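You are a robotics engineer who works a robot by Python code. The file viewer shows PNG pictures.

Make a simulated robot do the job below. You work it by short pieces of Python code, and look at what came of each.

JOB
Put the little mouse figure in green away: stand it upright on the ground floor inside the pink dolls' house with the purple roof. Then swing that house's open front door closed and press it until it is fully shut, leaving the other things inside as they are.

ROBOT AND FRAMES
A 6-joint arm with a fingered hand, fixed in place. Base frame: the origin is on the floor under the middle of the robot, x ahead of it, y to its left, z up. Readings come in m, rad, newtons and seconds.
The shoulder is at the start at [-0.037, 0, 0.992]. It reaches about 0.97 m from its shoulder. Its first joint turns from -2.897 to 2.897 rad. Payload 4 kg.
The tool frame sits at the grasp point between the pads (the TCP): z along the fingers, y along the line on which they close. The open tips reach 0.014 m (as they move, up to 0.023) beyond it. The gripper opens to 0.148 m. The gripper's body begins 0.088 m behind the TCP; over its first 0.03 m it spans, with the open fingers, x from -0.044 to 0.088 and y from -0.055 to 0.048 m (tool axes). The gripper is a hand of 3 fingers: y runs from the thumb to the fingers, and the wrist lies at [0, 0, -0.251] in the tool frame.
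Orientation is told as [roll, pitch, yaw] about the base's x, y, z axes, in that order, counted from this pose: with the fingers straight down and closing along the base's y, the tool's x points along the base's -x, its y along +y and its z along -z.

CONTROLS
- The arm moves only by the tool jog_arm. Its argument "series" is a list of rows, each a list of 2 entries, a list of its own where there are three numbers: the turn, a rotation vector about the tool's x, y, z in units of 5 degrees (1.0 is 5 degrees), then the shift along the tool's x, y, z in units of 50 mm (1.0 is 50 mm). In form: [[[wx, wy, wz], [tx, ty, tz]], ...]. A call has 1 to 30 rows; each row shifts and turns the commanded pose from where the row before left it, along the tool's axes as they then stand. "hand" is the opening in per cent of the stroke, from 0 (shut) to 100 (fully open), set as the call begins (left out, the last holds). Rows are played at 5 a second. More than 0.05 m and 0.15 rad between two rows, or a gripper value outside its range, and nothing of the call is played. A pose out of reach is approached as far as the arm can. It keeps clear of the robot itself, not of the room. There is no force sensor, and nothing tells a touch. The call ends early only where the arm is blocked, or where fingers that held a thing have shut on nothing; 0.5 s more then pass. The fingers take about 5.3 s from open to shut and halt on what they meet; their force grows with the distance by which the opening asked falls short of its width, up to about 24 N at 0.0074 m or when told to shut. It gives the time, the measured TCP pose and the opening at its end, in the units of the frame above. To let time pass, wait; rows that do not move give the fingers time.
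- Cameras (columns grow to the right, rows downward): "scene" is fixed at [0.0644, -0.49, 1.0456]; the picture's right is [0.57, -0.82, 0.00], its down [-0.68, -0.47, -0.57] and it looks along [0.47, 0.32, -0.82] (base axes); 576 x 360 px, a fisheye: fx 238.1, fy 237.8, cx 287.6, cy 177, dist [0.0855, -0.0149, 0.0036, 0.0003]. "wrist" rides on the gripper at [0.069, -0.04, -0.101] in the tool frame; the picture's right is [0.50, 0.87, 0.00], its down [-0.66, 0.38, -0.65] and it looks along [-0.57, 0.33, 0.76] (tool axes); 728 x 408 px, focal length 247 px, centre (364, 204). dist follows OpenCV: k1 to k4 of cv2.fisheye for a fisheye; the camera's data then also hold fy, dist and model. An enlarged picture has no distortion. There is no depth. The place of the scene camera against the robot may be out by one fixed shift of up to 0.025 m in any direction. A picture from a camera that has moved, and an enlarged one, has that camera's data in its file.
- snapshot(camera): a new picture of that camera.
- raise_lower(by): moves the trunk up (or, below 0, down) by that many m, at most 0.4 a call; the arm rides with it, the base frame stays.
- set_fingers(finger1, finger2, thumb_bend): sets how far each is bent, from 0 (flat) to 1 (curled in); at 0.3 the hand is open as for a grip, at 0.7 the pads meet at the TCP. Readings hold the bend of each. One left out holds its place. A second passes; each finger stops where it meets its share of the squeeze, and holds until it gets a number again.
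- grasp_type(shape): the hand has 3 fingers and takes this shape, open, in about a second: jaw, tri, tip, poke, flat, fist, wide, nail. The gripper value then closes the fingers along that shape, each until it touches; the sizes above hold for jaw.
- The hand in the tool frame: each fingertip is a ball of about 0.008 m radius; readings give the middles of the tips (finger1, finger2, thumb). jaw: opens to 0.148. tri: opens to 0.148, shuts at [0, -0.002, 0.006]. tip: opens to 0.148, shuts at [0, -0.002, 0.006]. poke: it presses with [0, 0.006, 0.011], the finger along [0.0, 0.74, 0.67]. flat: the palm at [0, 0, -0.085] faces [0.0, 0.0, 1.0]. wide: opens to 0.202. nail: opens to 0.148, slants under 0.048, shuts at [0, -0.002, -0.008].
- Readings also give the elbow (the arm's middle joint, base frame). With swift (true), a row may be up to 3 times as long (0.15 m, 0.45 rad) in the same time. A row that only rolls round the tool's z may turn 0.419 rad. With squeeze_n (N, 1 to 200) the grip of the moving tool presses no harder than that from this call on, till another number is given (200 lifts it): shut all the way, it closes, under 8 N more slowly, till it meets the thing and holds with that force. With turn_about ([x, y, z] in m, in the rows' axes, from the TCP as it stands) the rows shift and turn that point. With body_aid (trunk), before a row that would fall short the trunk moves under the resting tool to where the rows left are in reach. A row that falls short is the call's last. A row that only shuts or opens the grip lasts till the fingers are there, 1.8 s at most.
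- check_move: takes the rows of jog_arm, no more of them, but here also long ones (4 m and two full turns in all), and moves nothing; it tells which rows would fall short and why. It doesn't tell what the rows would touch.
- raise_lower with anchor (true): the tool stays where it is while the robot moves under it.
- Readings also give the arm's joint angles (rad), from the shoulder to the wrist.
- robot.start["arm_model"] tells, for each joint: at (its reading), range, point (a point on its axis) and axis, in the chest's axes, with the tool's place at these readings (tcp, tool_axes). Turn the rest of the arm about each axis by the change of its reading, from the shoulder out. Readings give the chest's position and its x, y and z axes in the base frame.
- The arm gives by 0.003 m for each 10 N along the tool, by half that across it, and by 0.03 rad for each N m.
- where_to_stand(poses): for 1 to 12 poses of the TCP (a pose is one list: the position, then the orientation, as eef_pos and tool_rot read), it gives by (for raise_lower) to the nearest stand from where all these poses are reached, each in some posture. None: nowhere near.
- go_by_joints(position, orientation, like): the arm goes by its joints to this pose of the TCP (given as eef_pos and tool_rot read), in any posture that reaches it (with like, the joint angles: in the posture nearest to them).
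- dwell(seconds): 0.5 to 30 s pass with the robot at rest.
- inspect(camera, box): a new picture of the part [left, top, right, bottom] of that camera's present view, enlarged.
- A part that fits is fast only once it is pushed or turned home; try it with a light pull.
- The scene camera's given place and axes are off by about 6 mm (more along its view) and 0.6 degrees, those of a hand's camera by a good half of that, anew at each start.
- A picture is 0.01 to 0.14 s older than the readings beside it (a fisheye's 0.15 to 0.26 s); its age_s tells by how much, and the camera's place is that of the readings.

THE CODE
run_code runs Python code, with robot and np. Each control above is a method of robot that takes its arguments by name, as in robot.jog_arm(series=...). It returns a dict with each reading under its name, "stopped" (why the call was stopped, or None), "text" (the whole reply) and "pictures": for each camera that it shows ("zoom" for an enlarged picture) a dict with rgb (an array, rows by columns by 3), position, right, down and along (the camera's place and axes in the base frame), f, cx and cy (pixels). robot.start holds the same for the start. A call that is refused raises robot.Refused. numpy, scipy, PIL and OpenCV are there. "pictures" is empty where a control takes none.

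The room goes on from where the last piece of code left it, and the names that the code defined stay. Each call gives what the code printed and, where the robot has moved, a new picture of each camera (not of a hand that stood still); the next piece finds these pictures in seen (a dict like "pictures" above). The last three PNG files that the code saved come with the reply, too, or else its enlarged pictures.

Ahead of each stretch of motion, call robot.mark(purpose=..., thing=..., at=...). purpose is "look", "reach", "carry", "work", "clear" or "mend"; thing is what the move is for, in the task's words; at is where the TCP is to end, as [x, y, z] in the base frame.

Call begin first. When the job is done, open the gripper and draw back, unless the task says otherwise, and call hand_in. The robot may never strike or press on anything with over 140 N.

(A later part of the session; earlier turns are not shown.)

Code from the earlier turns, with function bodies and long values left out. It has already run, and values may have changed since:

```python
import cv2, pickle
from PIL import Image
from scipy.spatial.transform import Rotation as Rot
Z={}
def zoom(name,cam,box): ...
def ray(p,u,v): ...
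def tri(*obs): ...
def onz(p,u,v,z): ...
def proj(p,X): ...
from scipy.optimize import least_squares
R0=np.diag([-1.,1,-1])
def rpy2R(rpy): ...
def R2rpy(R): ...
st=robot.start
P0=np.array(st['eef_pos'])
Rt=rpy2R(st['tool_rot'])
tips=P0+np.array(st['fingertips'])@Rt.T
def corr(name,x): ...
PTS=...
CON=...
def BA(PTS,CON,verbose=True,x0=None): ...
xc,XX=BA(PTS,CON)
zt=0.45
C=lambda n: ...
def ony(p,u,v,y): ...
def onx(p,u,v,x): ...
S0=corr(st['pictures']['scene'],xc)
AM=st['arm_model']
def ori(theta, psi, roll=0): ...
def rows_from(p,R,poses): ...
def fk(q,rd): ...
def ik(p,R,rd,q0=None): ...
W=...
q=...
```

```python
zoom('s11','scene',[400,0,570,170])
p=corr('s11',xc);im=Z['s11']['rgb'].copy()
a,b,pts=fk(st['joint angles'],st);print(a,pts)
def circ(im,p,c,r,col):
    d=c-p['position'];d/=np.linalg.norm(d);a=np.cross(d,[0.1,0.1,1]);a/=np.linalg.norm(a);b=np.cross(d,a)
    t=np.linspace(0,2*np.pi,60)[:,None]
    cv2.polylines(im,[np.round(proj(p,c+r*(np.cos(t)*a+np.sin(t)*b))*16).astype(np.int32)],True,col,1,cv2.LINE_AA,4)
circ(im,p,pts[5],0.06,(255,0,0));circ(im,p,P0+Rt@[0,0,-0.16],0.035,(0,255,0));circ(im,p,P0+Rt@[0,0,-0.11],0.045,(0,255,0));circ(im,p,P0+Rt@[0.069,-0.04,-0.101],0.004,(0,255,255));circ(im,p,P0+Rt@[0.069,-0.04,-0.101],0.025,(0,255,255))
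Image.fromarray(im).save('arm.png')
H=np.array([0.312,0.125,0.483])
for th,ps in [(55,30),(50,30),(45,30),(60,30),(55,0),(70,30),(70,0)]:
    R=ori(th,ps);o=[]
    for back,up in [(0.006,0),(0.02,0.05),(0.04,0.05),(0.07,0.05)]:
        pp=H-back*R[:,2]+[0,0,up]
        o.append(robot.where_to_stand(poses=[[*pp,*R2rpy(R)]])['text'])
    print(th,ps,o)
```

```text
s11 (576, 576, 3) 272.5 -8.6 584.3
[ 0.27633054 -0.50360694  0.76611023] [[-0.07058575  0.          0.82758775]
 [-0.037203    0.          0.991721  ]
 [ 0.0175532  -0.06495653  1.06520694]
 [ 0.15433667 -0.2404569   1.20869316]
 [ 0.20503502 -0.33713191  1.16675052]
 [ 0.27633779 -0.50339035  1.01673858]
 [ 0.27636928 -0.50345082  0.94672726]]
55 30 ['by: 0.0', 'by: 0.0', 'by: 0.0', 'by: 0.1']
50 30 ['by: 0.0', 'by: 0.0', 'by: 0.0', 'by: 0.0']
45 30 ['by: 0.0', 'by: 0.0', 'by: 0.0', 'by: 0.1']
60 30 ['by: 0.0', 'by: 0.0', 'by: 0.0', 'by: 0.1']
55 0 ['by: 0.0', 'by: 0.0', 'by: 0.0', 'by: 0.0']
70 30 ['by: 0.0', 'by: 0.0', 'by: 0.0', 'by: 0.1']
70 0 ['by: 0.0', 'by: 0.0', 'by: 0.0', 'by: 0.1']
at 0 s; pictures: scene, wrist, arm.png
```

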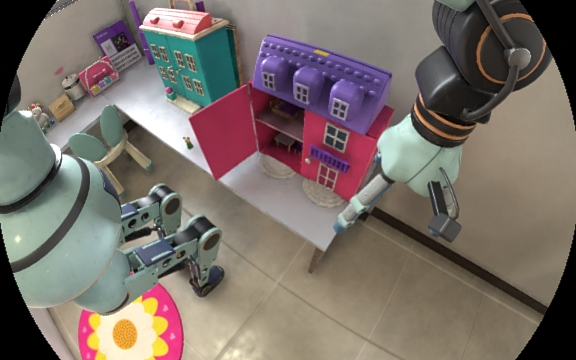

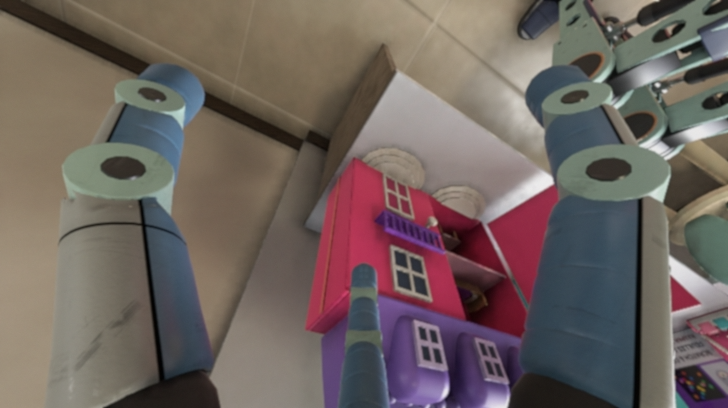

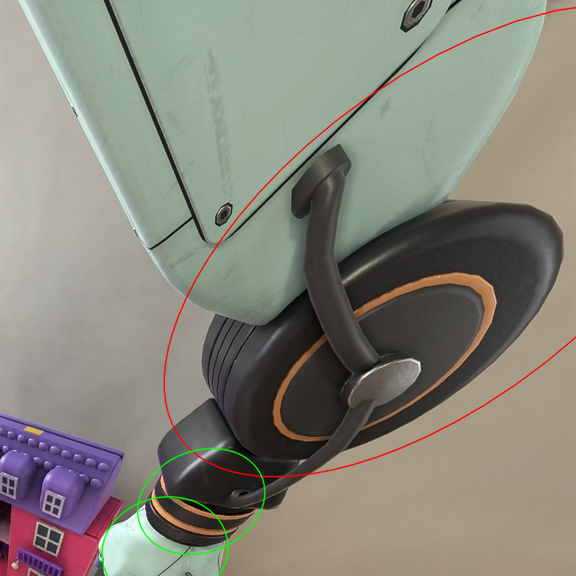

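```python
def rotm(a,t):
    K=np.array([[0,-a[2],a[1]],[a[2],0,-a[0]],[-a[1],a[0],0]])
    return np.eye(3)+np.sin(t)[:,None,None]*K+(1-np.cos(t))[:,None,None]*(K@K)
def fkv(Q,rd):
    n=len(Q);Rr=np.tile(np.eye(3),(n,1,1));t=np.zeros((n,3));pts=[]
    for i in range(7):
        a=np.array(AM['axis'][i]);c=np.array(AM['point'][i]);pts.append(Rr@c+t)
        if i==2: continue
        Ri=rotm(a/np.linalg.norm(a),Q[:,i]-AM['at'][i])
        t=t+np.einsum('nij,nj->ni',Rr,c-Ri@c);Rr=Rr@Ri
    Cc=np.array(rd['chest axes']).T;cp=np.array(rd['chest position'])
    return (Rr@np.array(AM['tcp'])+t)@Cc.T+cp,Cc@Rr@np.array(AM['tool_axes']).T,np.stack(pts,1)@Cc.T+cp
def handspheres(rt):
    S=[]
    for ang in (30,150,-90):
        u=np.array([np.cos(np.radians(ang)),np.sin(np.radians(ang)),0])
        for s,r,b in ((0,0.013,0),(0.25,0.013,.003),(0.5,0.013,.005),(0.75,0.012,.004),(1,0.01,0)):
            S.append([*(u*(0.036+(rt-0.036)*s+b)+[0,0,-0.088+0.1*s]),r])
    S+=[[0,0,-0.115,0.048],[0,0,-0.15,0.04],[0,0,-0.19,0.045],[0,0,-0.251,0.06],[0.071,-0.041,-0.105,0.026],[0.045,-0.026,-0.11,0.02]]
    return np.array(S)
def sdbox(P,lo,hi):
    lo=np.array(lo);hi=np.array(hi);d=np.abs(P-(lo+hi)/2)-(hi-lo)/2
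    return np.linalg.norm(np.maximum(d,0),axis=-1)+np.minimum(d.max(-1),0)
def sdcap(P,a,b,r):
    a=np.array(a);b=np.array(b);t=np.clip((P-a)@(b-a)/((b-a)@(b-a)),0,1)
    return np.linalg.norm(P-a-t[...,None]*(b-a),axis=-1)-r
ENV=dict(hinge=np.array([0.422,-0.102,0]),ang=100.,zt=0.447)
def doorframe(ang):
    a=np.radians(ang);u=np.array([-np.sin(a),-np.cos(a),0]);n=np.array([-np.cos(a),np.sin(a),0]);return u,n
def dists(P):
    u,n=doorframe(ENV['ang']);L=np.stack([(P-ENV['hinge'])@u,(P-ENV['hinge'])@n,P[...,2]],-1)
    return dict(door=np.minimum(sdbox(L,[0,-0.002,0.46],[0.17,0.012,0.725]),sdbox(L,[0.02,0,0.55],[0.165,0.03,0.63])),
      house=np.minimum(sdbox(P,[0.40,-0.44,0.44],[0.62,-0.27,0.73]),sdbox(P,[0.41,-0.45,0.585],[0.62,-0.1,0.88])),
      table=sdbox(P,[0.27,-0.45,0.40],[0.66,1.0,ENV['zt']]),teal=sdbox(P,[0.42,0.12,0.44],[0.66,0.6,0.9]),
      body=np.minimum(sdcap(P,[-0.1,0,0.64],[-0.1,0,0.70],0.138),sdcap(P,[-0.1,0,0.75],[-0.06,0,0.95],0.1)),
      legs=np.minimum(sdcap(P,[-0.13,-0.115,0.58],[0.125,-0.12,0.33],0.065),sdcap(P,[-0.13,0.115,0.58],[0.125,0.12,0.33],0.065)))
def clear(Q,rd,rt):
    p,R,pts=fkv(Q,rd);rt=np.broadcast_to(rt,len(Q))
    S=np.stack([handspheres(x) for x in rt]) if np.ptp(rt)>0 else np.tile(handspheres(rt[0]),(len(Q),1,1))
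    P=p[:,None]+np.einsum('nij,nkj->nki',R,S[...,:3]);rad=S[0,:,3]
    F=np.stack([pts[:,5]+(pts[:,4]-pts[:,5])*s for s in (0.3,0.6,1)]+[pts[:,3]],1)
    P=np.concatenate([P,F],1);rad=np.r_[rad,[0.06]*4]
    return {k:(v-rad).min(1) for k,v in dists(P).items()},p,R,pts
LIM=np.array(AM['range'])
def plan(qa,qb,rd,rt,N=24,marg=dict(door=.045,house=.04,table=.03,teal=.04,body=.025,legs=.04),init=None):
    idx=[0,1,3,4,5,6]
    def full(v):
        Q=np.zeros((N+1,7));Q[0]=qa;Q[-1]=qb;Q[1:-1,idx]=v.reshape(-1,6);return Q
    def f(v):
        Q=full(v);c,p,R,pts=clear(Q,rd,rt)
        Y=np.concatenate([p,0.6*pts[:,5],0.06*Q],1)
        return np.concatenate([np.diff(Y,axis=0).ravel(),3*np.diff(Y,2,axis=0).ravel()]+[4*np.maximum(marg[k]-c[k],0) for k in c]+[np.maximum(Q[:,3]-2.5,0),np.maximum(np.abs(Q[:,5])-1.93,0),np.maximum(np.abs(Q[:,6])-2.9,0)])
    Q0=np.linspace(qa,qb,N+1) if init is None else init
    s=least_squares(f,Q0[1:-1,idx].ravel(),max_nfev=60);return full(s.x)
def show(Q,rd,rt):
    c,p,R,pts=clear(Q,rd,rt)
    for i in range(len(Q)):
        z=R[i][:,2];print(i,Q[i][[0,1,3,4,5,6]].round(2),p[i].round(3),'th %.0f psi %.0f'%(np.degrees(np.arccos(-z[2])),np.degrees(np.arctan2(z[1],z[0]))),'wr',pts[i,5].round(3),{k:round(float(v[i]),3) for k,v in c.items() if v[i]<0.07})
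qa=np.array(st['joint angles'])
Rg=ori(52,33)
qb,c=ik(H-0.03*Rg[:,2]+[0,0,0.035],Rg,st,[0,1.4,0,2.3,-0.35,-1.6,-1.36]);print(qb,c)
qm,c=ik(np.array([0.19,-0.09,0.55]),ori(30,55),st,[0.8,1.1,0,2.4,-1.3,-0.7,-1.36]);print(qm,c)
init=np.r_[np.linspace(qa,qm,15)[:-1],np.linspace(qm,qb,11)]
Q1=plan(qa,qb,st,0.036,init=init);show(Q1,st,0.036)
```

```text
[-0.02070204  1.33590332 -0.          2.3693215  -0.42601821 -1.58835708 -1.42367212] 4.532844418344259e-20
[ 0.77424416  1.05503821  0.          2.3957876  -1.14456737 -0.73417368 -1.78815329] 3.695149930676129e-16
code11:58: RuntimeWarning: invalid value encountered in arccos
  z=R[i][:,2];print(i,Q[i][[0,1,3,4,5,6]].round(2),p[i].round(3),'th %.0f psi %.0f'%(np.degrees(np.arccos(-z[2])),np.degrees(np.arctan2(z[1],z[0]))),'wr',pts[i,5].round(3),{k:round(float(v[i]),3) for k,v in c.items() if v[i]<0.07})
0 [ 1.03  0.74  1.43  0.22  0.88 -2.74] [ 0.276 -0.504  0.766] th nan psi -109 wr [ 0.276 -0.503  1.017] {}
1 [ 1.    0.7   1.57  0.18  0.77 -2.67] [ 0.266 -0.479  0.751] th 2 psi -134 wr [ 0.273 -0.471  1.002] {}
2 [ 0.97  0.66  1.69  0.14  0.66 -2.61] [ 0.255 -0.454  0.737] th 5 psi -132 wr [ 0.269 -0.439  0.986] {}
3 [ 0.94  0.64  1.8   0.09  0.56 -2.55] [ 0.245 -0.43   0.722] th 7 psi -130 wr [ 0.264 -0.407  0.971] {}
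4 [ 0.9   0.62  1.91  0.03  0.46 -2.49] [ 0.235 -0.404  0.708] th 9 psi -129 wr [ 0.259 -0.375  0.955] {}
5 [ 0.87  0.61  2.   -0.04  0.36 -2.42] [ 0.226 -0.379  0.693] th 10 psi -127 wr [ 0.251 -0.345  0.94 ] {}
6 [ 0.83  0.61  2.09 -0.11  0.27 -2.36] [ 0.217 -0.353  0.679] th 10 psi -125 wr [ 0.243 -0.316  0.925] {}
7 [ 0.8   0.61  2.17 -0.19  0.18 -2.3 ] [ 0.209 -0.327  0.664] th 10 psi -123 wr [ 0.234 -0.289  0.911] {}
8 [ 0.77  0.63  2.24 -0.27  0.1  -2.23] [ 0.201 -0.299  0.65 ] th 10 psi -121 wr [ 0.223 -0.264  0.897] {}
9 [ 0.74  0.65  2.3  -0.36  0.01 -2.17] [ 0.195 -0.272  0.635] th 8 psi -120 wr [ 0.212 -0.241  0.883] {}
10 [ 0.71  0.68  2.36 -0.44 -0.07 -2.11] [ 0.188 -0.243  0.621] th 6 psi -119 wr [ 0.2   -0.221  0.871] {}
11 [ 0.69  0.71  2.4  -0.51 -0.16 -2.06] [ 0.183 -0.214  0.607] th 3 psi -119 wr [ 0.189 -0.203  0.858] {}
12 [ 0.66  0.76  2.44 -0.58 -0.25 -2.  ] [ 0.178 -0.185  0.594] th 1 psi 77 wr [ 0.178 -0.188  0.845] {}
13 [ 0.64  0.81  2.46 -0.63 -0.33 -1.95] [ 0.175 -0.155  0.582] th 4 psi 67 wr [ 0.167 -0.173  0.832] {'door': 0.062}
14 [ 0.62  0.86  2.48 -0.68 -0.43 -1.9 ] [ 0.173 -0.126  0.57 ] th 9 psi 65 wr [ 0.158 -0.16   0.818] {'door': 0.049}
15 [ 0.59  0.92  2.49 -0.71 -0.52 -1.85] [ 0.174 -0.097  0.56 ] th 13 psi 64 wr [ 0.149 -0.147  0.804] {'door': 0.044}
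16 [ 0.55  0.98  2.5  -0.72 -0.63 -1.79] [ 0.177 -0.069  0.551] th 17 psi 61 wr [ 0.142 -0.133  0.79 ] {'door': 0.045}
17 [ 0.51  1.04  2.5  -0.72 -0.74 -1.72] [ 0.184 -0.043  0.543] th 21 psi 57 wr [ 0.135 -0.118  0.777] {'door': 0.045}
18 [ 0.45  1.09  2.5  -0.7  -0.86 -1.66] [ 0.193 -0.017  0.538] th 25 psi 53 wr [ 0.13  -0.101  0.765] {'door': 0.044, 'body': 0.062}
19 [ 0.38  1.14  2.5  -0.66 -0.99 -1.6 ] [0.204 0.007 0.534] th 28 psi 49 wr [ 0.126 -0.083  0.755] {'door': 0.044, 'body': 0.049}
20 [ 0.3   1.18  2.5  -0.6  -1.12 -1.55] [0.219 0.03  0.533] th 32 psi 44 wr [ 0.123 -0.063  0.745] {'door': 0.046, 'table': 0.066, 'body': 0.038}
21 [ 0.21  1.22  2.49 -0.55 -1.25 -1.51] [0.235 0.051 0.533] th 36 psi 40 wr [ 0.121 -0.044  0.736] {'door': 0.046, 'table': 0.058, 'body': 0.03}
22 [ 0.12  1.26  2.46 -0.49 -1.37 -1.48] [0.253 0.072 0.534] th 41 psi 36 wr [ 0.121 -0.025  0.724] {'door': 0.044, 'table': 0.055, 'body': 0.026}
23 [ 0.04  1.29  2.43 -0.45 -1.48 -1.45] [0.272 0.092 0.535] th 46 psi 34 wr [ 0.123 -0.009  0.709] {'door': 0.043, 'table': 0.056, 'body': 0.026}
24 [-0.02  1.34  2.37 -0.43 -1.59 -1.42] [0.292 0.112 0.536] th 52 psi 33 wr [0.127 0.004 0.691] {'door': 0.04, 'table': 0.058, 'body': 0.028}
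at 0 s; pictures: none, as the robot has not moved
```

```python
def orth(R):
    u,s,v=np.linalg.svd(R);return u@v
def poses_of(Q,rd):
    p,R,_=fkv(Q,rd);return [(a,orth(b)) for a,b in zip(p,R)]
W1=poses_of(Q1,st)
rows=rows_from(P0,Rt,W1[1:])
print(np.array([[np.linalg.norm(a)*5,np.linalg.norm(b)*50] for a,b in rows]).round(1).T)
print(robot.check_move(series=rows)['text'])
```

```text
[[ 2.7  2.3  2.1  2.1  2.2  2.5  2.9  3.2  3.4  3.5  3.6  3.8  3.9  4.1  4.3  4.8  5.2  5.3  5.   4.7  4.7  5.   5.5  6.2]
 [29.6 30.5 30.5 30.6 30.7 31.  31.3 31.7 32.1 32.4 32.6 32.5 32.2 31.6 30.6 29.5 28.5 27.6 27.  26.8 27.  27.4 28.  28.3]]
every row is in reach
fingertips at the last pose, as now bent (base frame): [[0.236, 0.16, 0.501], [0.339, 0.142, 0.598], [0.314, 0.041, 0.501]]
at 0 s; pictures: scene, wrist
```

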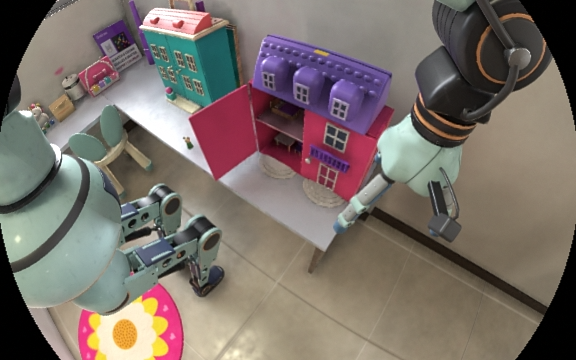

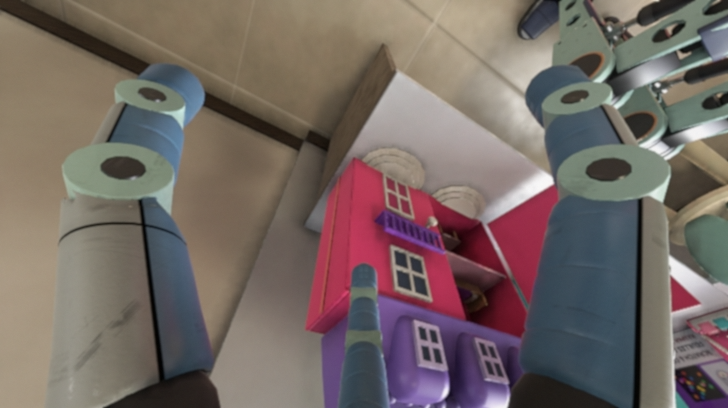

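```python
from scipy.interpolate import CubicSpline
def ease(n,a=0.25):
    t=(np.arange(n)+0.5)/n;v=np.minimum(1,np.minimum(t,1-t)/a+0.15);return np.cumsum(v)/v.sum()
def sub(Q,i,j,n): return CubicSpline(np.arange(len(Q)),Q)(i+(j-i)*ease(n))
cur=st;LOG=[]
def pose(): return np.array(cur['eef_pos']),rpy2R(cur['tool_rot'])
def go(W,**kw):
    global cur
    p,R=pose()
    cur=robot.jog_arm(series=rows_from(p,R,W),**kw);LOG.append(cur)
    p,R=pose();print(cur['text']);print('err',(p-W[-1][0]).round(4),np.degrees(Rot.from_matrix(R@W[-1][1].T).as_rotvec()).round(2))
Wa=poses_of(sub(Q1,0,12,18),st)
chk=robot.check_move(series=rows_from(P0,Rt,Wa+W1[13:]))['text'];print(chk)
if chk.startswith('every'):
    robot.mark(purpose='reach',thing='little mouse figure in green',at=[0.307,0.122,0.487])
    go(Wa,hand=40)
```

```text
every row is in reach
fingertips at the last pose, as now bent (base frame): [[0.237, 0.16, 0.501], [0.339, 0.141, 0.598], [0.314, 0.041, 0.501]]
time: 4.0
eef_pos: [0.1778, -0.185, 0.5937]
tool_rot: [0.007, -0.004, 0.339]
grip_width: 0.0599
shape: jaw
bend: [0.54, 0.54, 0.54]
fingertips: [[0.033, 0.0185, 0.006], [-0.0328, 0.0191, 0.0057], [0.0002, -0.0381, 0.0061]]
joint angles: [0.663, 0.756, 0.0, 2.44, -0.559, -0.248, -2.016]
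elbow: [0.2303, -0.1755, 1.1894]
joints allow a turn about the tool's z of: [5.061, -1.047]
trunk travel left (down, up): [-0.141, 0.176]
chest position: [-0.0666, 0.0, 0.9977]
chest axes: [[0.9799, 0.0, -0.1993], [0.0, 1.0, 0.0], [0.1993, 0.0, 0.9799]]
err [-0.0006 -0.0002 -0.0005] [-0.17  0.06 -0.19]
at 4 s; pictures: scene, wrist
```

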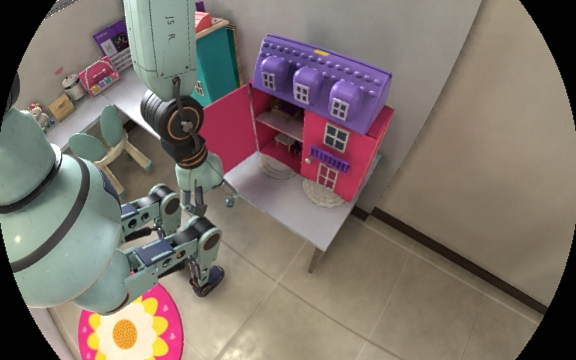

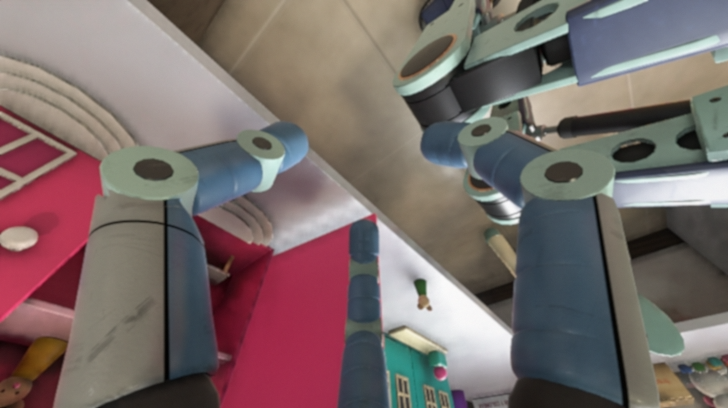

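```python
RD={'0':st,'A':cur}
Z['wA']=seen['wrist'];Z['w0']=st['pictures']['wrist']
zoom('sA1','scene',[170,145,245,220])
zoom('wA1','wrist',[330,200,500,380])
zoom('wA2','wrist',[0,130,330,408])
```

```text
sA1 (576, 576, 3) 1642.3 872.0 246.7
wA1 (408, 728, 3) 560.3 248.4 9.1
wA2 (408, 728, 3) 362.8 534.2 108.6
at 4 s; pictures: 056_zoom.png, 057_zoom.png, 058_zoom.png
```

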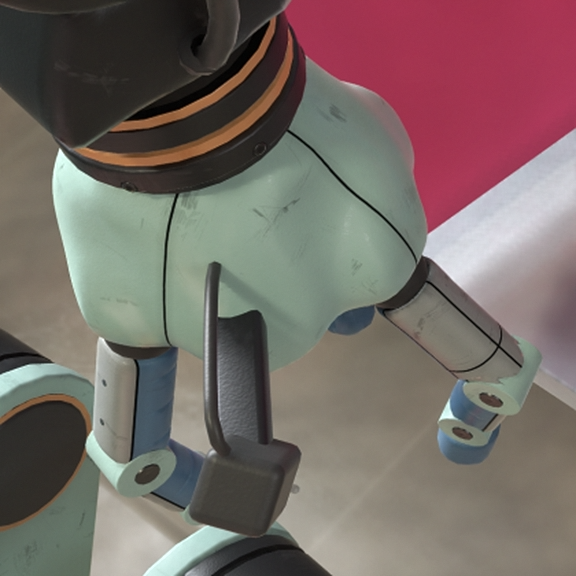

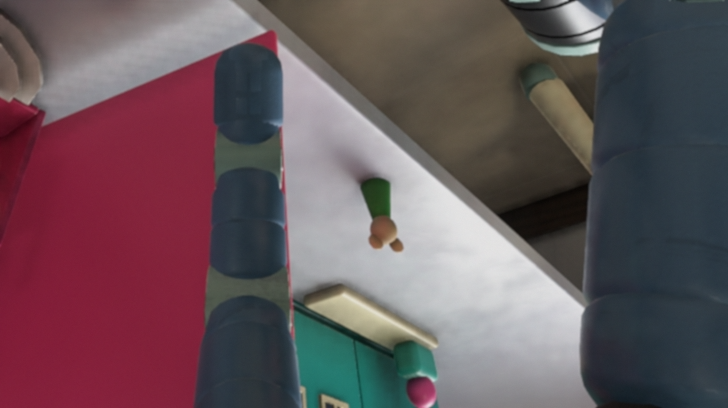

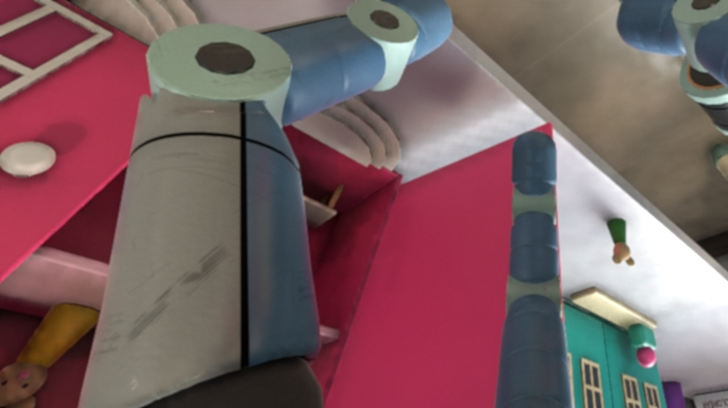

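```python
zoom('wA3','wrist',[90,100,320,230])
zoom('wA4','wrist',[408,100,638,230])
zoom('wA5','wrist',[390,262,456,328])
```

```text
wA3 (408, 728, 3) 775.9 863.0 326.4
wA4 (408, 728, 3) 775.9 -135.0 326.4
wA5 (408, 728, 3) 1528.2 -0.7 -358.5
at 4 s; pictures: 059_zoom.png, 060_zoom.png, 061_zoom.png
```

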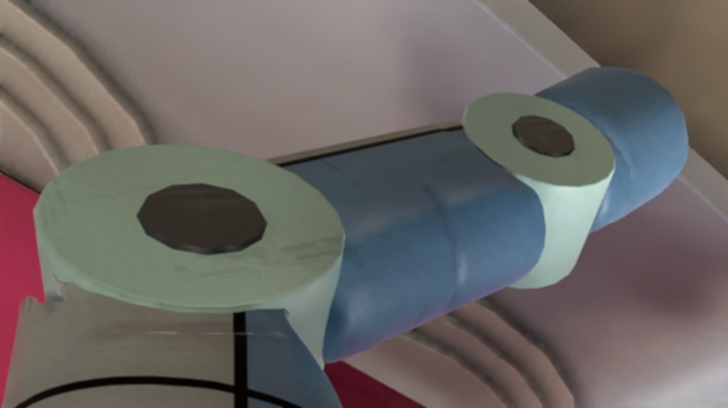

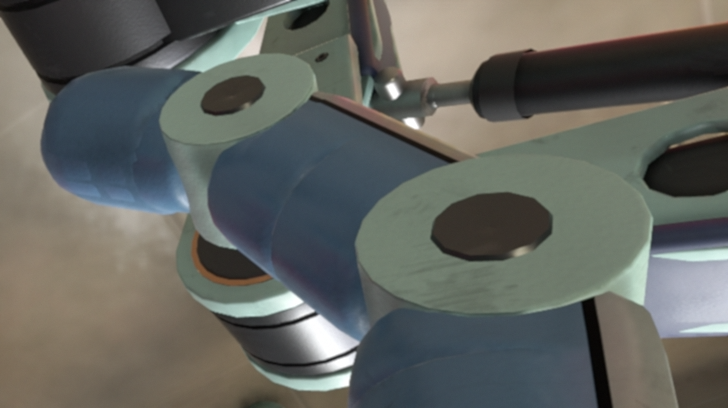

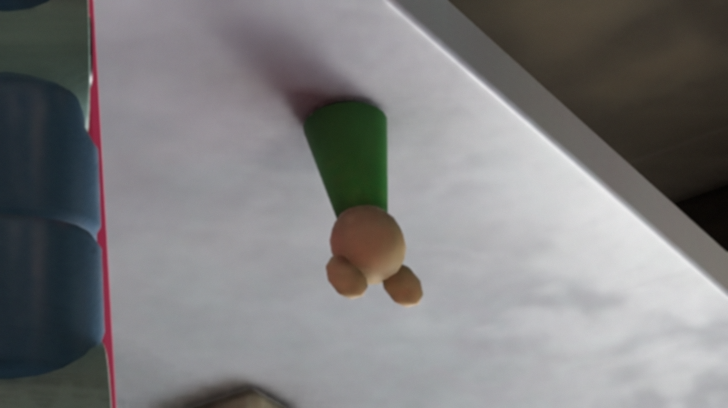

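```python
def tipsof(rd): return np.array(rd['eef_pos'])+np.array(rd['fingertips'])@rpy2R(rd['tool_rot']).T
def totool(rd,X): return (np.array(X)-rd['eef_pos'])@rpy2R(rd['tool_rot'])
PTS['knob'].append(('wA2',27,159));PTS['gfFL'].append(('wA2',397,177));PTS['upFL'].append(('wA2',337,337))
PTS.update({'head':[('s4',289,276),('wA5',367.5,244)],'earL':[('s4',255,256),('wA5',403,285)],'earR':[('s4',301,258),('wA5',347,276)],'base':[('s4',325,341),('wA5',346,122)],
'dlegFL':[('s5',220,295),('wA2',339,188)],'dtabFL':[('s5',196,235),('wA2',336,213)],'doorB':[('s1',346,489),('wA1',274,31)],'ball':[('s6',387,223),('wA1',421,392)],
'pip0':[('s7',357,233),('wf1',441,286)],'dip0':[('s7',226,361),('wf1',360,112)],'pipA':[('sA1',147,475),('wA4',491,226)],'tpipA':[('sA1',490,399),('wA3',202,217)],'tdipA':[('sA1',462,433),('wA3',543,135)],'thA':[('sA1',465,440),('wA3',625,130)]})
for k in ('f1','th','f2'): CON.pop(k,None)
PTS.pop('f2',None)
xc,XX=BA(PTS,CON)
for k,r_ in (('pip0','0'),('dip0','0'),('f1','0'),('th','0'),('pipA','A'),('tpipA','A'),('tdipA','A'),('thA','A')):
    t=totool(RD[r_],XX[k]);u=np.array([0,-1,0]) if k[0]=='t' else np.array([.866,.5,0]);print(k,t.round(4),'r',round(t@u,4),'lat',round(np.cross(u,t)[2],4))
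```

```text
cost 14.386764986038784 x [ 0.      0.0102  0.0127 -0.0029 -0.0089  0.006   0.0009 -0.0001  0.005  -0.0054 -0.0062  0.0022] sd [0.0042 0.0041 0.0052 0.0055 0.0041 0.0043 0.0029 0.0029 0.0071 0.0056 0.0044 0.004 ]
tablecorner [ 0.2676 -0.4529  0.4447] [0.0049 0.0044 0.009 ] [('s8', 0.2, 1.4), ('w4', 0.2, 0.5)]
knob [ 0.4054 -0.3025  0.5748] [0.0052 0.005  0.0067] [('s2', 0.0, 1.3), ('w2', -0.3, -0.3), ('wA2', 0.1, 0.9)]
upFL [ 0.4317 -0.1118  0.6037] [0.0055 0.0057 0.0067] [('s2', -0.2, -1.1), ('w2', 0.3, -0.3), ('wA2', -0.4, -0.5)]
winTL [ 0.4139 -0.3328  0.718 ] [0.0061 0.0055 0.007 ] [('s2', -1.0, 1.2), ('w2', -0.6, 0.8)]
winTR [ 0.4177 -0.3855  0.7171] [0.0062 0.0051 0.007 ] [('s2', -0.3, 0.2), ('w2', -0.2, 0.2)]
winBL [ 0.4145 -0.3318  0.6531] [0.006  0.0054 0.0074] [('s2', -0.6, 0.9), ('w2', -0.3, 0.6)]
winBR [ 0.4136 -0.386   0.6539] [0.0061 0.0051 0.0075] [('s2', -0.3, 0.5), ('w2', -0.2, 0.3)]
gfFL [ 0.4262 -0.1118  0.4623] [0.0056 0.006  0.0073] [('s2', -0.4, -0.6), ('w2', -0.0, -0.1), ('wA2', -0.3, -0.4)]
rdBL [ 0.4146 -0.278   0.4814] [0.006  0.0058 0.0084] [('s2', -0.1, 0.4), ('w2', -0.1, 0.3)]
tile [ 0.1779 -0.3332  0.0002] [0.0056 0.0042 0.002 ] [('s8', -0.7, -0.3), ('w4', -0.4, -0.2)]
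leg [ 0.29   -0.4349  0.    ] [0.0057 0.0047 0.002 ] [('s8', -0.4, -0.6), ('w4', -0.3, -0.3)]
skirt [ 0.6495 -0.5233 -0.0001] [0.0071 0.0064 0.002 ] [('s7', 1.4, -0.3), ('w1', 0.8, -0.2)]
f1 [ 0.2    -0.4656  0.767 ] [0.0044 0.0041 0.0064] [('s7', -0.1, -7.7), ('wf1', -0.1, -0.5)]
th [ 0.2731 -0.5919  0.7617] [0.0086 0.0069 0.0128] [('s9', 6.9, -1.7), ('wth', 0.4, -0.4)]
head [0.3127 0.1211 0.4895] [0.0051 0.0076 0.0074] [('s4', 0.8, -0.2), ('wA5', 0.3, 0.0)]
earL [0.3082 0.128  0.4997] [0.0051 0.0075 0.0072] [('s4', 1.1, -0.3), ('wA5', 0.4, -0.0)]
earR [0.3164 0.1133 0.5001] [0.0051 0.0074 0.0073] [('s4', 0.3, -0.1), ('wA5', 0.1, 0.0)]
base [0.3144 0.125  0.4504] [0.0053 0.0082 0.008 ] [('s4', 0.0, -0.0), ('wA5', 0.0, 0.0)]
dlegFL [ 0.4796 -0.1428  0.4673] [0.0064 0.0061 0.0078] [('s5', -0.9, -1.2), ('wA2', -0.3, -0.5)]
dtabFL [ 0.4795 -0.1344  0.4932] [0.0062 0.0061 0.0076] [('s5', 0.4, 0.4), ('wA2', 0.1, 0.2)]
doorB [ 0.257  -0.0739  0.4696] [0.0055 0.0071 0.0091] [('s1', 0.0, 0.0), ('wA1', 0.0, 0.0)]
ball [0.4525 0.414  0.5125] [0.0072 0.0117 0.0082] [('s6', 0.2, -0.1), ('wA1', 0.1, -0.0)]
pip0 [ 0.209  -0.4824  0.8186] [0.0045 0.004  0.0061] [('s7', -0.3, 1.9), ('wf1', -0.0, 0.2)]
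dip0 [ 0.1997 -0.476   0.7872] [0.0044 0.004  0.0063] [('s7', 0.0, 0.8), ('wf1', 0.0, 0.1)]
pipA [ 0.116  -0.1929  0.6468] [0.0039 0.0053 0.0065] [('sA1', -0.0, -0.0), ('wA4', 0.0, -0.0)]
tpipA [ 0.1905 -0.2514  0.6389] [0.0043 0.0045 0.0061] [('sA1', 0.1, 0.2), ('wA3', 0.0, 0.0)]
tdipA [ 0.1864 -0.2346  0.6062] [0.0043 0.0045 0.0065] [('sA1', 0.0, 0.2), ('wA3', -0.0, 0.0)]
thA [ 0.1913 -0.2249  0.5845] [0.0044 0.0046 0.0068] [('sA1', -0.1, -1.5), ('wA3', 0.0, -0.1)]
pip0 [ 0.0667  0.0204 -0.0529] r 0.0679 lat -0.0157
dip0 [ 0.0759  0.0268 -0.0214] r 0.0792 lat -0.0147
f1 [ 0.0757  0.0372 -0.0013] r 0.0842 lat -0.0057
th [ 0.0026 -0.0891  0.0041] r 0.0891 lat 0.0026
pipA [ 0.0607  0.0135 -0.0533] r 0.0593 lat -0.0187
tpipA [ 0.0099 -0.0665 -0.0457] r 0.0665 lat 0.0099
tdipA [ 0.0083 -0.0495 -0.0129] r 0.0495 lat 0.0083
thA [ 0.0005 -0.0422  0.0089] r 0.0422 lat 0.0005
at 4 s; pictures: none, as the robot has not moved
```

```python
zoom('wA6','wrist',[195,215,305,285])
zoom('wA7','wrist',[0,280,110,350])
zoom('wA8','wrist',[180,325,290,395])
```

```text
wA6 (408, 728, 3) 1440.9 1028.5 -64.1
wA7 (408, 728, 3) 1440.9 2121.6 -443.0
wA8 (408, 728, 3) 1440.9 1115.9 -705.3
at 4 s; pictures: 062_zoom.png, 063_zoom.png, 064_zoom.png
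```

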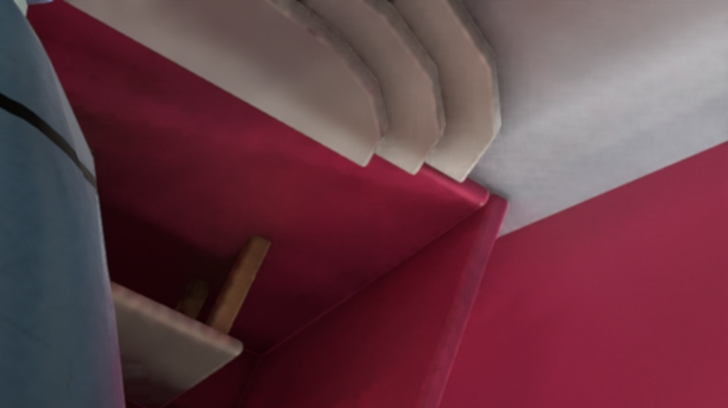

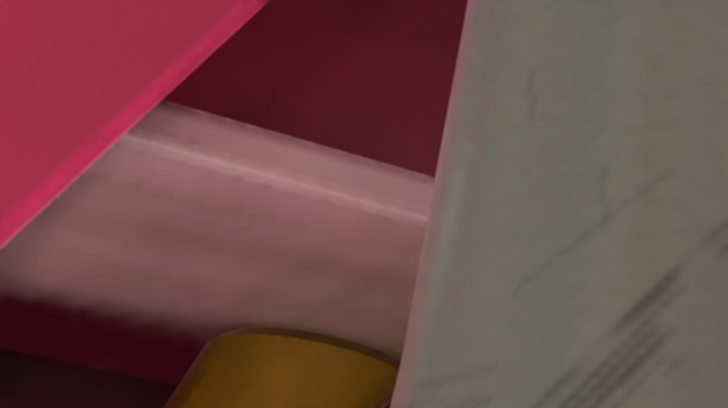

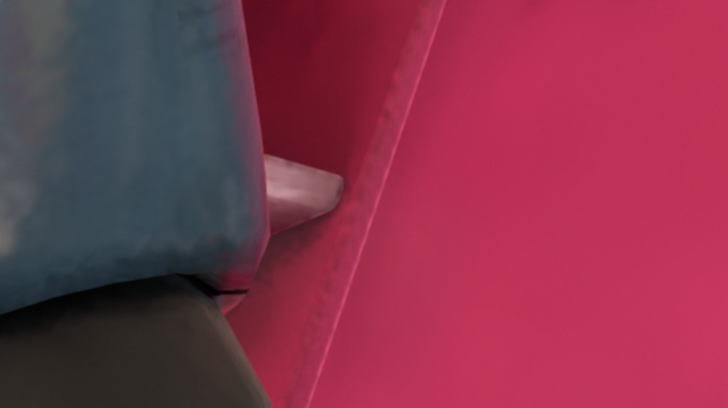

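```python
zoom('sA2','scene',[248,135,300,187])
zoom('sA3','scene',[235,78,290,133])
def crop(name,u,v,w=80,k=6,fn=None,marks=()):
    im=Z[name]['rgb'];u0=int(max(0,u-w));v0=int(max(0,v-w))
    c=im[v0:v0+2*w,u0:u0+2*w];c=cv2.resize(c,None,fx=k,fy=k,interpolation=cv2.INTER_CUBIC).copy()
    for a in range((u0//20+1)*20,u0+2*w,20):
        x=int((a-u0+.5)*k);cv2.line(c,(x,0),(x,10),(255,255,0),1);cv2.putText(c,str(a),(x-12,22),0,0.4,(255,255,0),1)
        for b in range((v0//20+1)*20,v0+2*w,20): cv2.circle(c,(x,int((b-v0+.5)*k)),1,(255,255,0),-1)
    for b in range((v0//20+1)*20,v0+2*w,20):
        y=int((b-v0+.5)*k);cv2.line(c,(0,y),(10,y),(255,255,0),1);cv2.putText(c,str(b),(12,y+4),0,0.4,(255,255,0),1)
    Image.fromarray(c).save(fn or name+'_c.png')
Image.fromarray(Z['sA2']['rgb']).save('a.png');Image.fromarray(Z['sA3']['rgb']).save('b.png');crop('s5',90,380,70)
```

```text
sA2 (576, 576, 3) 2148.8 412.7 434.8
sA3 (576, 576, 3) 2148.8 527.9 961.8
at 4 s; pictures: a.png, b.png, s5_c.png
```

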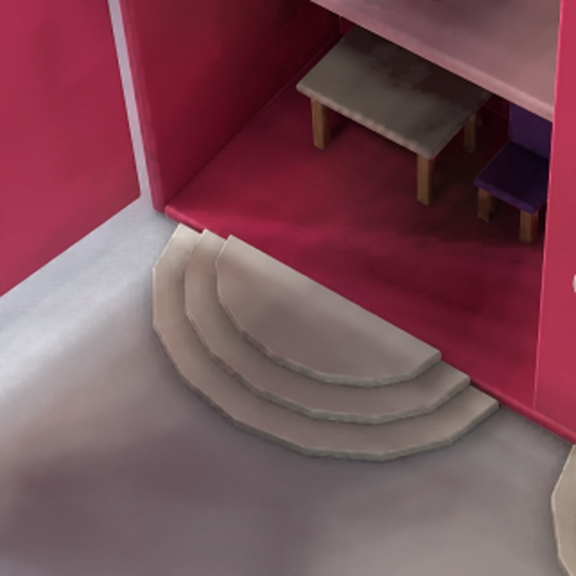

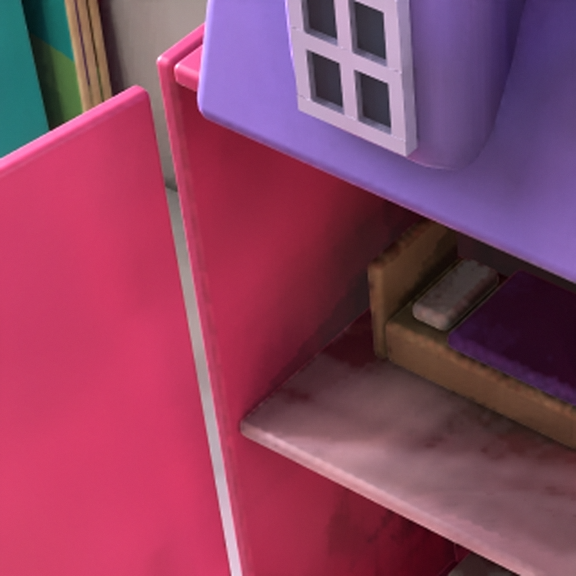

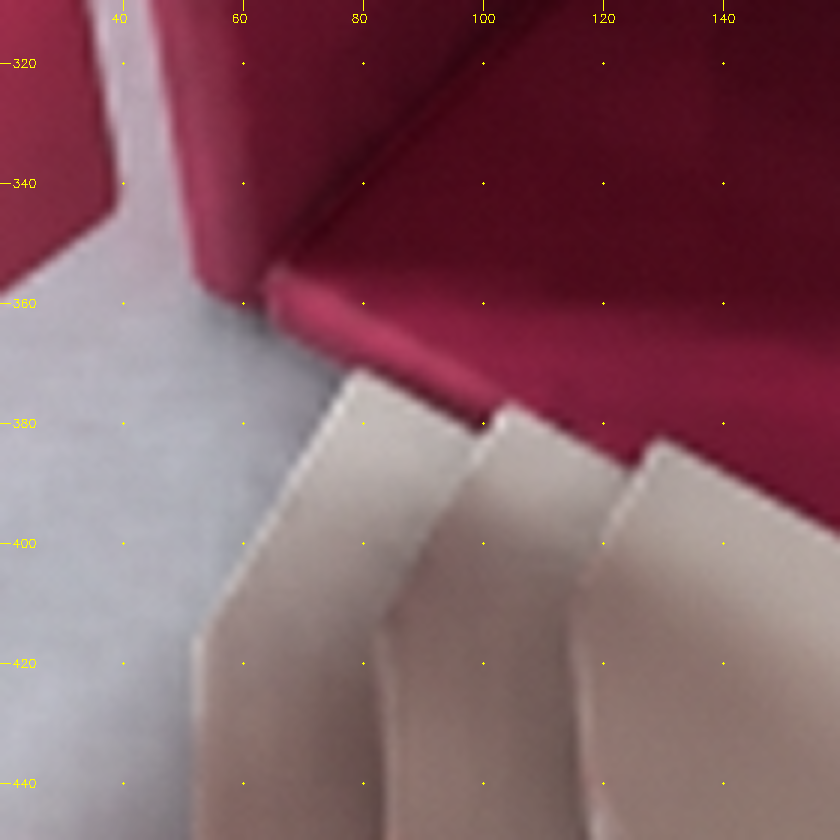

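```python
PTS.update({'st1':[('s5',79,371),('wA6',462,181)],'st2':[('s5',104,376),('wA6',414,174)],'st3':[('s5',129.5,382.5),('wA6',365,166)],
'gfFL':[('s5',66,355),('wA6',484,205),('w2',446,161)],'wallB':[('s5',53,357),('wA6',506,200)],
'upT':[('sA3',241,424),('wA8',335,206)],'upB':[('sA3',243,436),('wA8',342,178)],
'dlegFL':[('sA2',321,149),('wA6',257,236)],'dtabFL':[('sA2',297,87),('wA6',242,349)]})
for k in ('pip0','dip0','pipA'): PTS.pop(k)
CON['f1']=(*tips[0],0.003);CON['th']=(*tips[2],0.003);CON['thA']=(*tipsof(RD['A'])[2],0.003)
xc,XX=BA(PTS,CON)
print(onx(C('wA7'),168,102,XX['upB'][0]),onx(C('wA7'),434,178,XX['upB'][0]),onx(C('wA7'),428,219,XX['upB'][0]))
for k,uv in (('st1',(499,403)),('st2',(469,377)),('st3',(441,353))): print(k,onz(C('sA2'),*uv,XX[k][2]))
```

```text
cost 16.118029842016945 x [ 0.0029  0.0146  0.0106 -0.0051 -0.01    0.002   0.0012  0.0004  0.011  -0.0062 -0.0017 -0.001 ] sd [0.0026 0.0024 0.0028 0.0054 0.0034 0.0039 0.0019 0.0018 0.0026 0.0054 0.0032 0.0035]
tablecorner [ 0.271  -0.449   0.4384] [0.0029 0.0022 0.0066] [('s8', 0.2, 1.3), ('w4', 0.2, 0.5)]
knob [ 0.4084 -0.2975  0.5702] [0.0026 0.0023 0.003 ] [('s2', 0.4, 1.2), ('w2', -0.0, 0.0), ('wA2', 0.1, 0.5)]
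upFL [ 0.4335 -0.1066  0.5995] [0.003  0.0026 0.0033] [('s2', 0.1, -1.3), ('w2', 0.6, -0.2), ('wA2', -0.3, -0.6)]
winTL [ 0.4185 -0.3269  0.7126] [0.0034 0.0028 0.0035] [('s2', -0.9, 1.1), ('w2', -0.5, 0.7)]
winTR [ 0.4229 -0.3798  0.7113] [0.0033 0.0024 0.0034] [('s2', -0.2, 0.2), ('w2', -0.1, 0.1)]
winBL [ 0.4189 -0.326   0.6474] [0.0035 0.0028 0.0039] [('s2', -0.6, 0.9), ('w2', -0.3, 0.6)]
winBR [ 0.4185 -0.3805  0.6478] [0.0036 0.0025 0.004 ] [('s2', -0.4, 0.5), ('w2', -0.2, 0.4)]
gfFL [ 0.4291 -0.1056  0.457 ] [0.0033 0.0027 0.0035] [('s5', -2.2, 0.9), ('wA6', -0.2, 0.0), ('w2', -0.4, 0.3)]
rdBL [ 0.4175 -0.2729  0.4761] [0.0039 0.0034 0.0055] [('s2', -0.1, 0.3), ('w2', -0.1, 0.2)]
tile [ 0.1803 -0.3306  0.    ] [0.0044 0.0026 0.002 ] [('s8', -0.5, -1.4), ('w4', -0.4, -0.6)]
leg [ 0.2924 -0.4314 -0.    ] [0.0046 0.0028 0.002 ] [('s8', -0.4, -1.7), ('w4', -0.3, -0.7)]
skirt [ 0.6503 -0.5186 -0.    ] [0.0061 0.0041 0.002 ] [('s7', 0.7, -1.3), ('w1', 0.3, -0.8)]
f1 [ 0.203  -0.4618  0.7614] [0.0019 0.0018 0.0028] [('s7', -0.1, -0.9), ('wf1', -0.1, -0.1)]
th [ 0.2747 -0.5872  0.761 ] [0.0022 0.0023 0.0028] [('s9', 7.3, -0.8), ('wth', 0.5, -0.3)]
head [0.3121 0.1235 0.4871] [0.0033 0.0049 0.0043] [('s4', 0.9, -0.2), ('wA5', 0.3, 0.0)]
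earL [0.3076 0.1305 0.4972] [0.0032 0.0048 0.0042] [('s4', 1.3, -0.4), ('wA5', 0.5, -0.0)]
earR [0.3158 0.1159 0.4975] [0.0033 0.0047 0.0042] [('s4', 0.4, -0.1), ('wA5', 0.2, 0.0)]
base [0.3134 0.1267 0.4487] [0.0035 0.0056 0.0051] [('s4', -0.1, 0.0), ('wA5', -0.0, -0.0)]
dlegFL [ 0.4831 -0.137   0.4583] [0.0039 0.0029 0.0038] [('sA2', 0.5, 0.6), ('wA6', 0.1, 0.2)]
dtabFL [ 0.4813 -0.1289  0.4885] [0.0037 0.0028 0.0037] [('sA2', -0.2, -0.3), ('wA6', -0.1, -0.1)]
doorB [ 0.2569 -0.0715  0.4684] [0.0037 0.0047 0.0063] [('s1', -0.1, -0.1), ('wA1', -0.0, -0.0)]
ball [0.449  0.4142 0.5105] [0.0055 0.0091 0.0055] [('s6', -0.0, 0.0), ('wA1', -0.0, 0.0)]
tpipA [ 0.1921 -0.2473  0.6355] [0.0023 0.0018 0.0028] [('sA1', 0.1, 0.4), ('wA3', 0.0, 0.0)]
tdipA [ 0.1879 -0.2307  0.6035] [0.0023 0.0018 0.0034] [('sA1', -0.0, -0.3), ('wA3', 0.0, -0.0)]
thA [ 0.1921 -0.2214  0.5832] [0.0022 0.0018 0.0035] [('sA1', -2.2, -2.1), ('wA3', -0.1, -0.2)]
st1 [ 0.4277 -0.1138  0.455 ] [0.0038 0.0029 0.004 ] [('s5', 0.6, 0.7), ('wA6', 0.1, 0.2)]
st2 [ 0.4279 -0.1258  0.4601] [0.0038 0.0028 0.0039] [('s5', 0.7, 0.9), ('wA6', 0.2, 0.3)]
st3 [ 0.4279 -0.1376  0.4648] [0.0036 0.0027 0.0038] [('s5', 0.2, 0.3), ('wA6', 0.1, 0.1)]
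wallB [ 0.4291 -0.1002  0.4523] [0.0039 0.003  0.0041] [('s5', 0.8, 0.8), ('wA6', 0.2, 0.3)]
upT [ 0.434  -0.1053  0.6002] [0.0031 0.0025 0.0032] [('sA3', -0.7, -0.4), ('wA8', -0.2, -0.2)]
upB [ 0.4336 -0.106   0.5959] [0.0031 0.0025 0.0032] [('sA3', -0.2, -0.1), ('wA8', -0.0, -0.0)]
[ 0.4336 -0.2697  0.5952] [ 0.4336 -0.2422  0.5953] [ 0.4336 -0.2396  0.5999]
st1 [ 0.4269 -0.2534  0.455 ]
st2 [ 0.4271 -0.2408  0.4601]
st3 [ 0.4271 -0.2291  0.4648]
at 4 s; pictures: none, as the robot has not moved
```

```python
for k in ('tpipA','tdipA','thA'): print(k,totool(RD['A'],XX[k]).round(4))
def pin(im,u,v,rd,fing,lat):
    c,d=ray(C(im),u,v);c=totool(rd,c);d=d@rpy2R(rd['tool_rot'])
    uu=np.array([0,-1,0]) if fing=='t' else np.array([.866,.5,0]);n=np.array([1,0,0]) if fing=='t' else np.array([.5,-.866,0])
    X=c+d*(lat-c@n)/(d@n);return round(X@uu,4),round(X[2],4)
print('open',pin('wf1',441,286,st,'f',.0105),pin('wf1',360,112,st,'f',.0095),pin('wth',296,283,st,'t',.0105),pin('wth',366,107,st,'t',.0095))
print('0.06',pin('wA4',491,226,cur,'f',.0105),pin('wA4',233,95,cur,'f',.0095),pin('wA3',202,217,cur,'t',.0105),pin('wA3',543,135,cur,'t',.0095))
def handspheres(rt):
    S=[]
    pip=np.array([np.interp(rt,[0.008,0.038,0.082],[0.053,0.066,0.068]),np.interp(rt,[0.008,0.038,0.082],[-0.037,-0.044,-0.046])])
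    tip=np.array([rt,0.006]);b=np.array([0.036,-0.088])
    for ang in (30,150,-90):
        u=np.array([np.cos(np.radians(ang)),np.sin(np.radians(ang)),0])
        for q,r in ((b,0.013),((b+pip)/2,0.012),(pip,0.012),((pip+tip)/2+[.003,0.002],0.011),(tip,0.01)):
            S.append([*(u*q[0]+[0,0,q[1]]),r])
    S+=[[0,0,-0.115,0.048],[0,0,-0.15,0.04],[0,0,-0.19,0.045],[0,0,-0.251,0.06],[0.072,-0.042,-0.105,0.021],[0.045,-0.026,-0.11,0.016]]
    return np.array(S)
ENV['zt']=0.45
H=XX['head'].copy();e=XX['earL']-XX['earR'];print('facing',np.degrees(np.arctan2(e[1],e[0]))-90)
Rg=ori(54,31)
qb,c=ik(H-0.04*Rg[:,2]+[0,0,0.006],Rg,cur,Q1[-1]);print(qb,c)
init=Q1[12:]+np.linspace(np.array(cur['joint angles'])-Q1[12],qb-Q1[-1],13)
Q2=plan(np.array(cur['joint angles']),qb,cur,0.038,N=12,init=init,marg=dict(door=.04,house=.04,table=.03,teal=.04,body=.02,legs=.04));show(Q2,cur,0.038)
print(robot.check_move(series=rows_from(*pose(),poses_of(Q2,cur)[1:]))['text'])
```

```text
tpipA [ 0.007  -0.0633 -0.0423]
tdipA [ 0.0056 -0.0464 -0.0101]
thA [-0.0013 -0.0391  0.0102]
open (np.float64(0.0672), np.float64(-0.0476)) (np.float64(0.0788), np.float64(-0.0152)) (np.float64(0.0674), np.float64(-0.0474)) (np.float64(0.08), np.float64(-0.0153))
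0.06 (np.float64(0.0597), np.float64(-0.0451)) (np.float64(0.0521), np.float64(-0.0126)) (np.float64(0.0615), np.float64(-0.0455)) (np.float64(0.0457), np.float64(-0.0158))
facing 29.54926295923842
[-0.01128811  1.4331975  -0.          2.31565094 -0.42207848 -1.66869701 -1.42463832] 2.362487861867426e-21
0 [ 0.66  0.76  2.44 -0.56 -0.25 -2.02] [ 0.178 -0.185  0.595] th 0 psi 66 wr [ 0.177 -0.187  0.845] {'door': 0.057}
1 [ 0.63  0.8   2.46 -0.63 -0.31 -2.04] [ 0.174 -0.157  0.583] th 4 psi 79 wr [ 0.171 -0.173  0.833] {'door': 0.041}
2 [ 0.6   0.85  2.47 -0.67 -0.37 -2.04] [ 0.171 -0.129  0.572] th 7 psi 78 wr [ 0.165 -0.159  0.821] {'door': 0.038}
3 [ 0.56  0.9   2.49 -0.68 -0.45 -1.99] [ 0.172 -0.101  0.562] th 10 psi 73 wr [ 0.159 -0.144  0.809] {'door': 0.04}
4 [ 0.51  0.95  2.5  -0.67 -0.55 -1.9 ] [ 0.176 -0.074  0.552] th 13 psi 68 wr [ 0.154 -0.128  0.796] {'door': 0.043}
5 [ 0.46  1.    2.5  -0.64 -0.65 -1.8 ] [ 0.182 -0.048  0.543] th 16 psi 62 wr [ 0.149 -0.111  0.784] {'door': 0.04}
6 [ 0.39  1.05  2.5  -0.61 -0.77 -1.69] [ 0.19  -0.023  0.536] th 19 psi 56 wr [ 0.144 -0.092  0.772] {'door': 0.039}
7 [ 0.32  1.1   2.5  -0.56 -0.9  -1.59] [0.201 0.002 0.53 ] th 23 psi 50 wr [ 0.139 -0.072  0.761] {'door': 0.04, 'body': 0.059}
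8 [ 0.24  1.15  2.5  -0.5  -1.03 -1.5 ] [0.214 0.025 0.525] th 26 psi 44 wr [ 0.134 -0.052  0.75 ] {'door': 0.04, 'table': 0.067, 'body': 0.047}
9 [ 0.16  1.21  2.48 -0.45 -1.18 -1.44] [0.23  0.047 0.522] th 31 psi 39 wr [ 0.128 -0.033  0.736] {'door': 0.039, 'table': 0.055, 'body': 0.036}
10 [ 0.08  1.27  2.45 -0.42 -1.33 -1.42] [0.247 0.068 0.519] th 37 psi 35 wr [ 0.123 -0.017  0.719] {'door': 0.04, 'table': 0.044, 'body': 0.026}
11 [ 0.02  1.34  2.4  -0.4  -1.49 -1.42] [0.266 0.088 0.518] th 44 psi 32 wr [ 0.117 -0.005  0.696] {'door': 0.036, 'table': 0.039, 'body': 0.019}
12 [-0.01  1.43  2.32 -0.42 -1.67 -1.42] [0.284 0.107 0.517] th 54 psi 31 wr [0.111 0.002 0.664] {'door': 0.026, 'table': 0.038, 'body': 0.012}
every row is in reach
fingertips at the last pose, as now bent (base frame): [[0.262, 0.132, 0.5], [0.308, 0.121, 0.546], [0.296, 0.075, 0.5]]
at 4 s; pictures: scene, wrist
```

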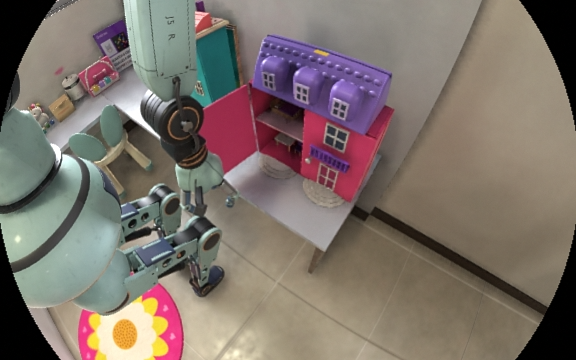

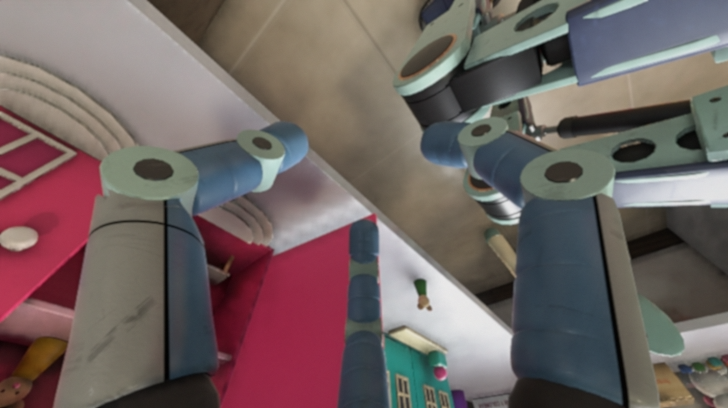

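```python
robot.mark(purpose='reach',thing='little mouse figure in green',at=[0.308,0.121,0.490])
go(poses_of(sub(Q2,0,9,14),cur))
RD['B']=cur
```

```text
time: 7.3
eef_pos: [0.2304, 0.0476, 0.523]
tool_rot: [0.365, -0.415, -0.08]
grip_width: 0.0599
shape: jaw
bend: [0.54, 0.54, 0.54]
fingertips: [[0.033, 0.0185, 0.006], [-0.0328, 0.0191, 0.0057], [0.0002, -0.0381, 0.0061]]
joint angles: [0.157, 1.204, 0.0, 2.485, -0.459, -1.178, -1.443]
elbow: [0.3337, -0.057, 1.0141]
joints allow a turn about the tool's z of: [4.363, -1.571]
trunk travel left (down, up): [-0.141, 0.176]
chest position: [-0.0666, -0.0001, 0.9977]
chest axes: [[0.9799, 0.0, -0.1993], [0.0, 1.0, 0.0001], [0.1993, -0.0001, 0.9799]]
err [0.0005 0.0002 0.0012] [ 0.13 -0.04  0.2 ]
at 7 s; pictures: scene, wrist
```

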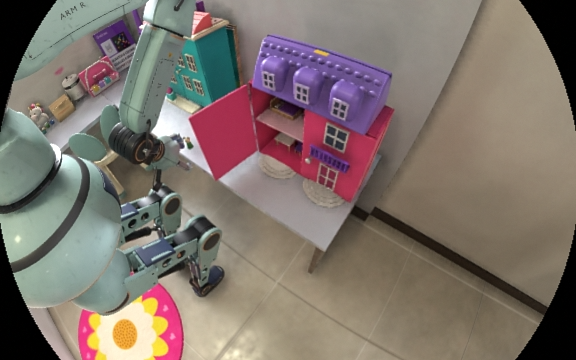

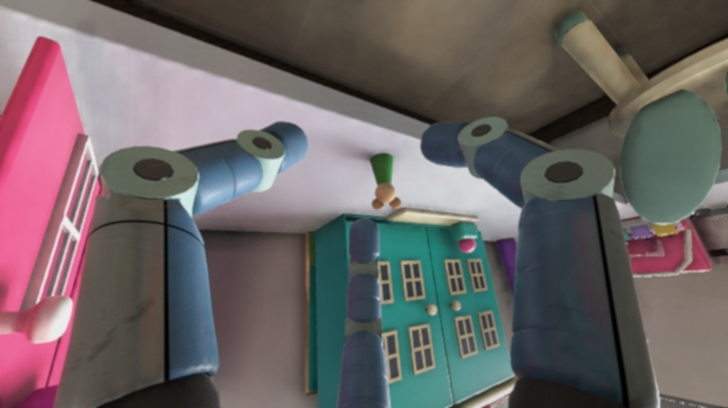

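```python
Z['wB']=seen['wrist']
zoom('wB1','wrist',[350,146,418,214])
zoom('wB2','wrist',[370,195,510,365])
zoom('sB1','scene',[140,120,205,185])
```

```text
wB1 (408, 728, 3) 1483.3 244.0 348.0
wB2 (408, 728, 3) 593.3 181.6 21.6
sB1 (576, 576, 3) 1685.6 1178.9 484.6
at 7 s; pictures: 071_zoom.png, 072_zoom.png, 073_zoom.png
```

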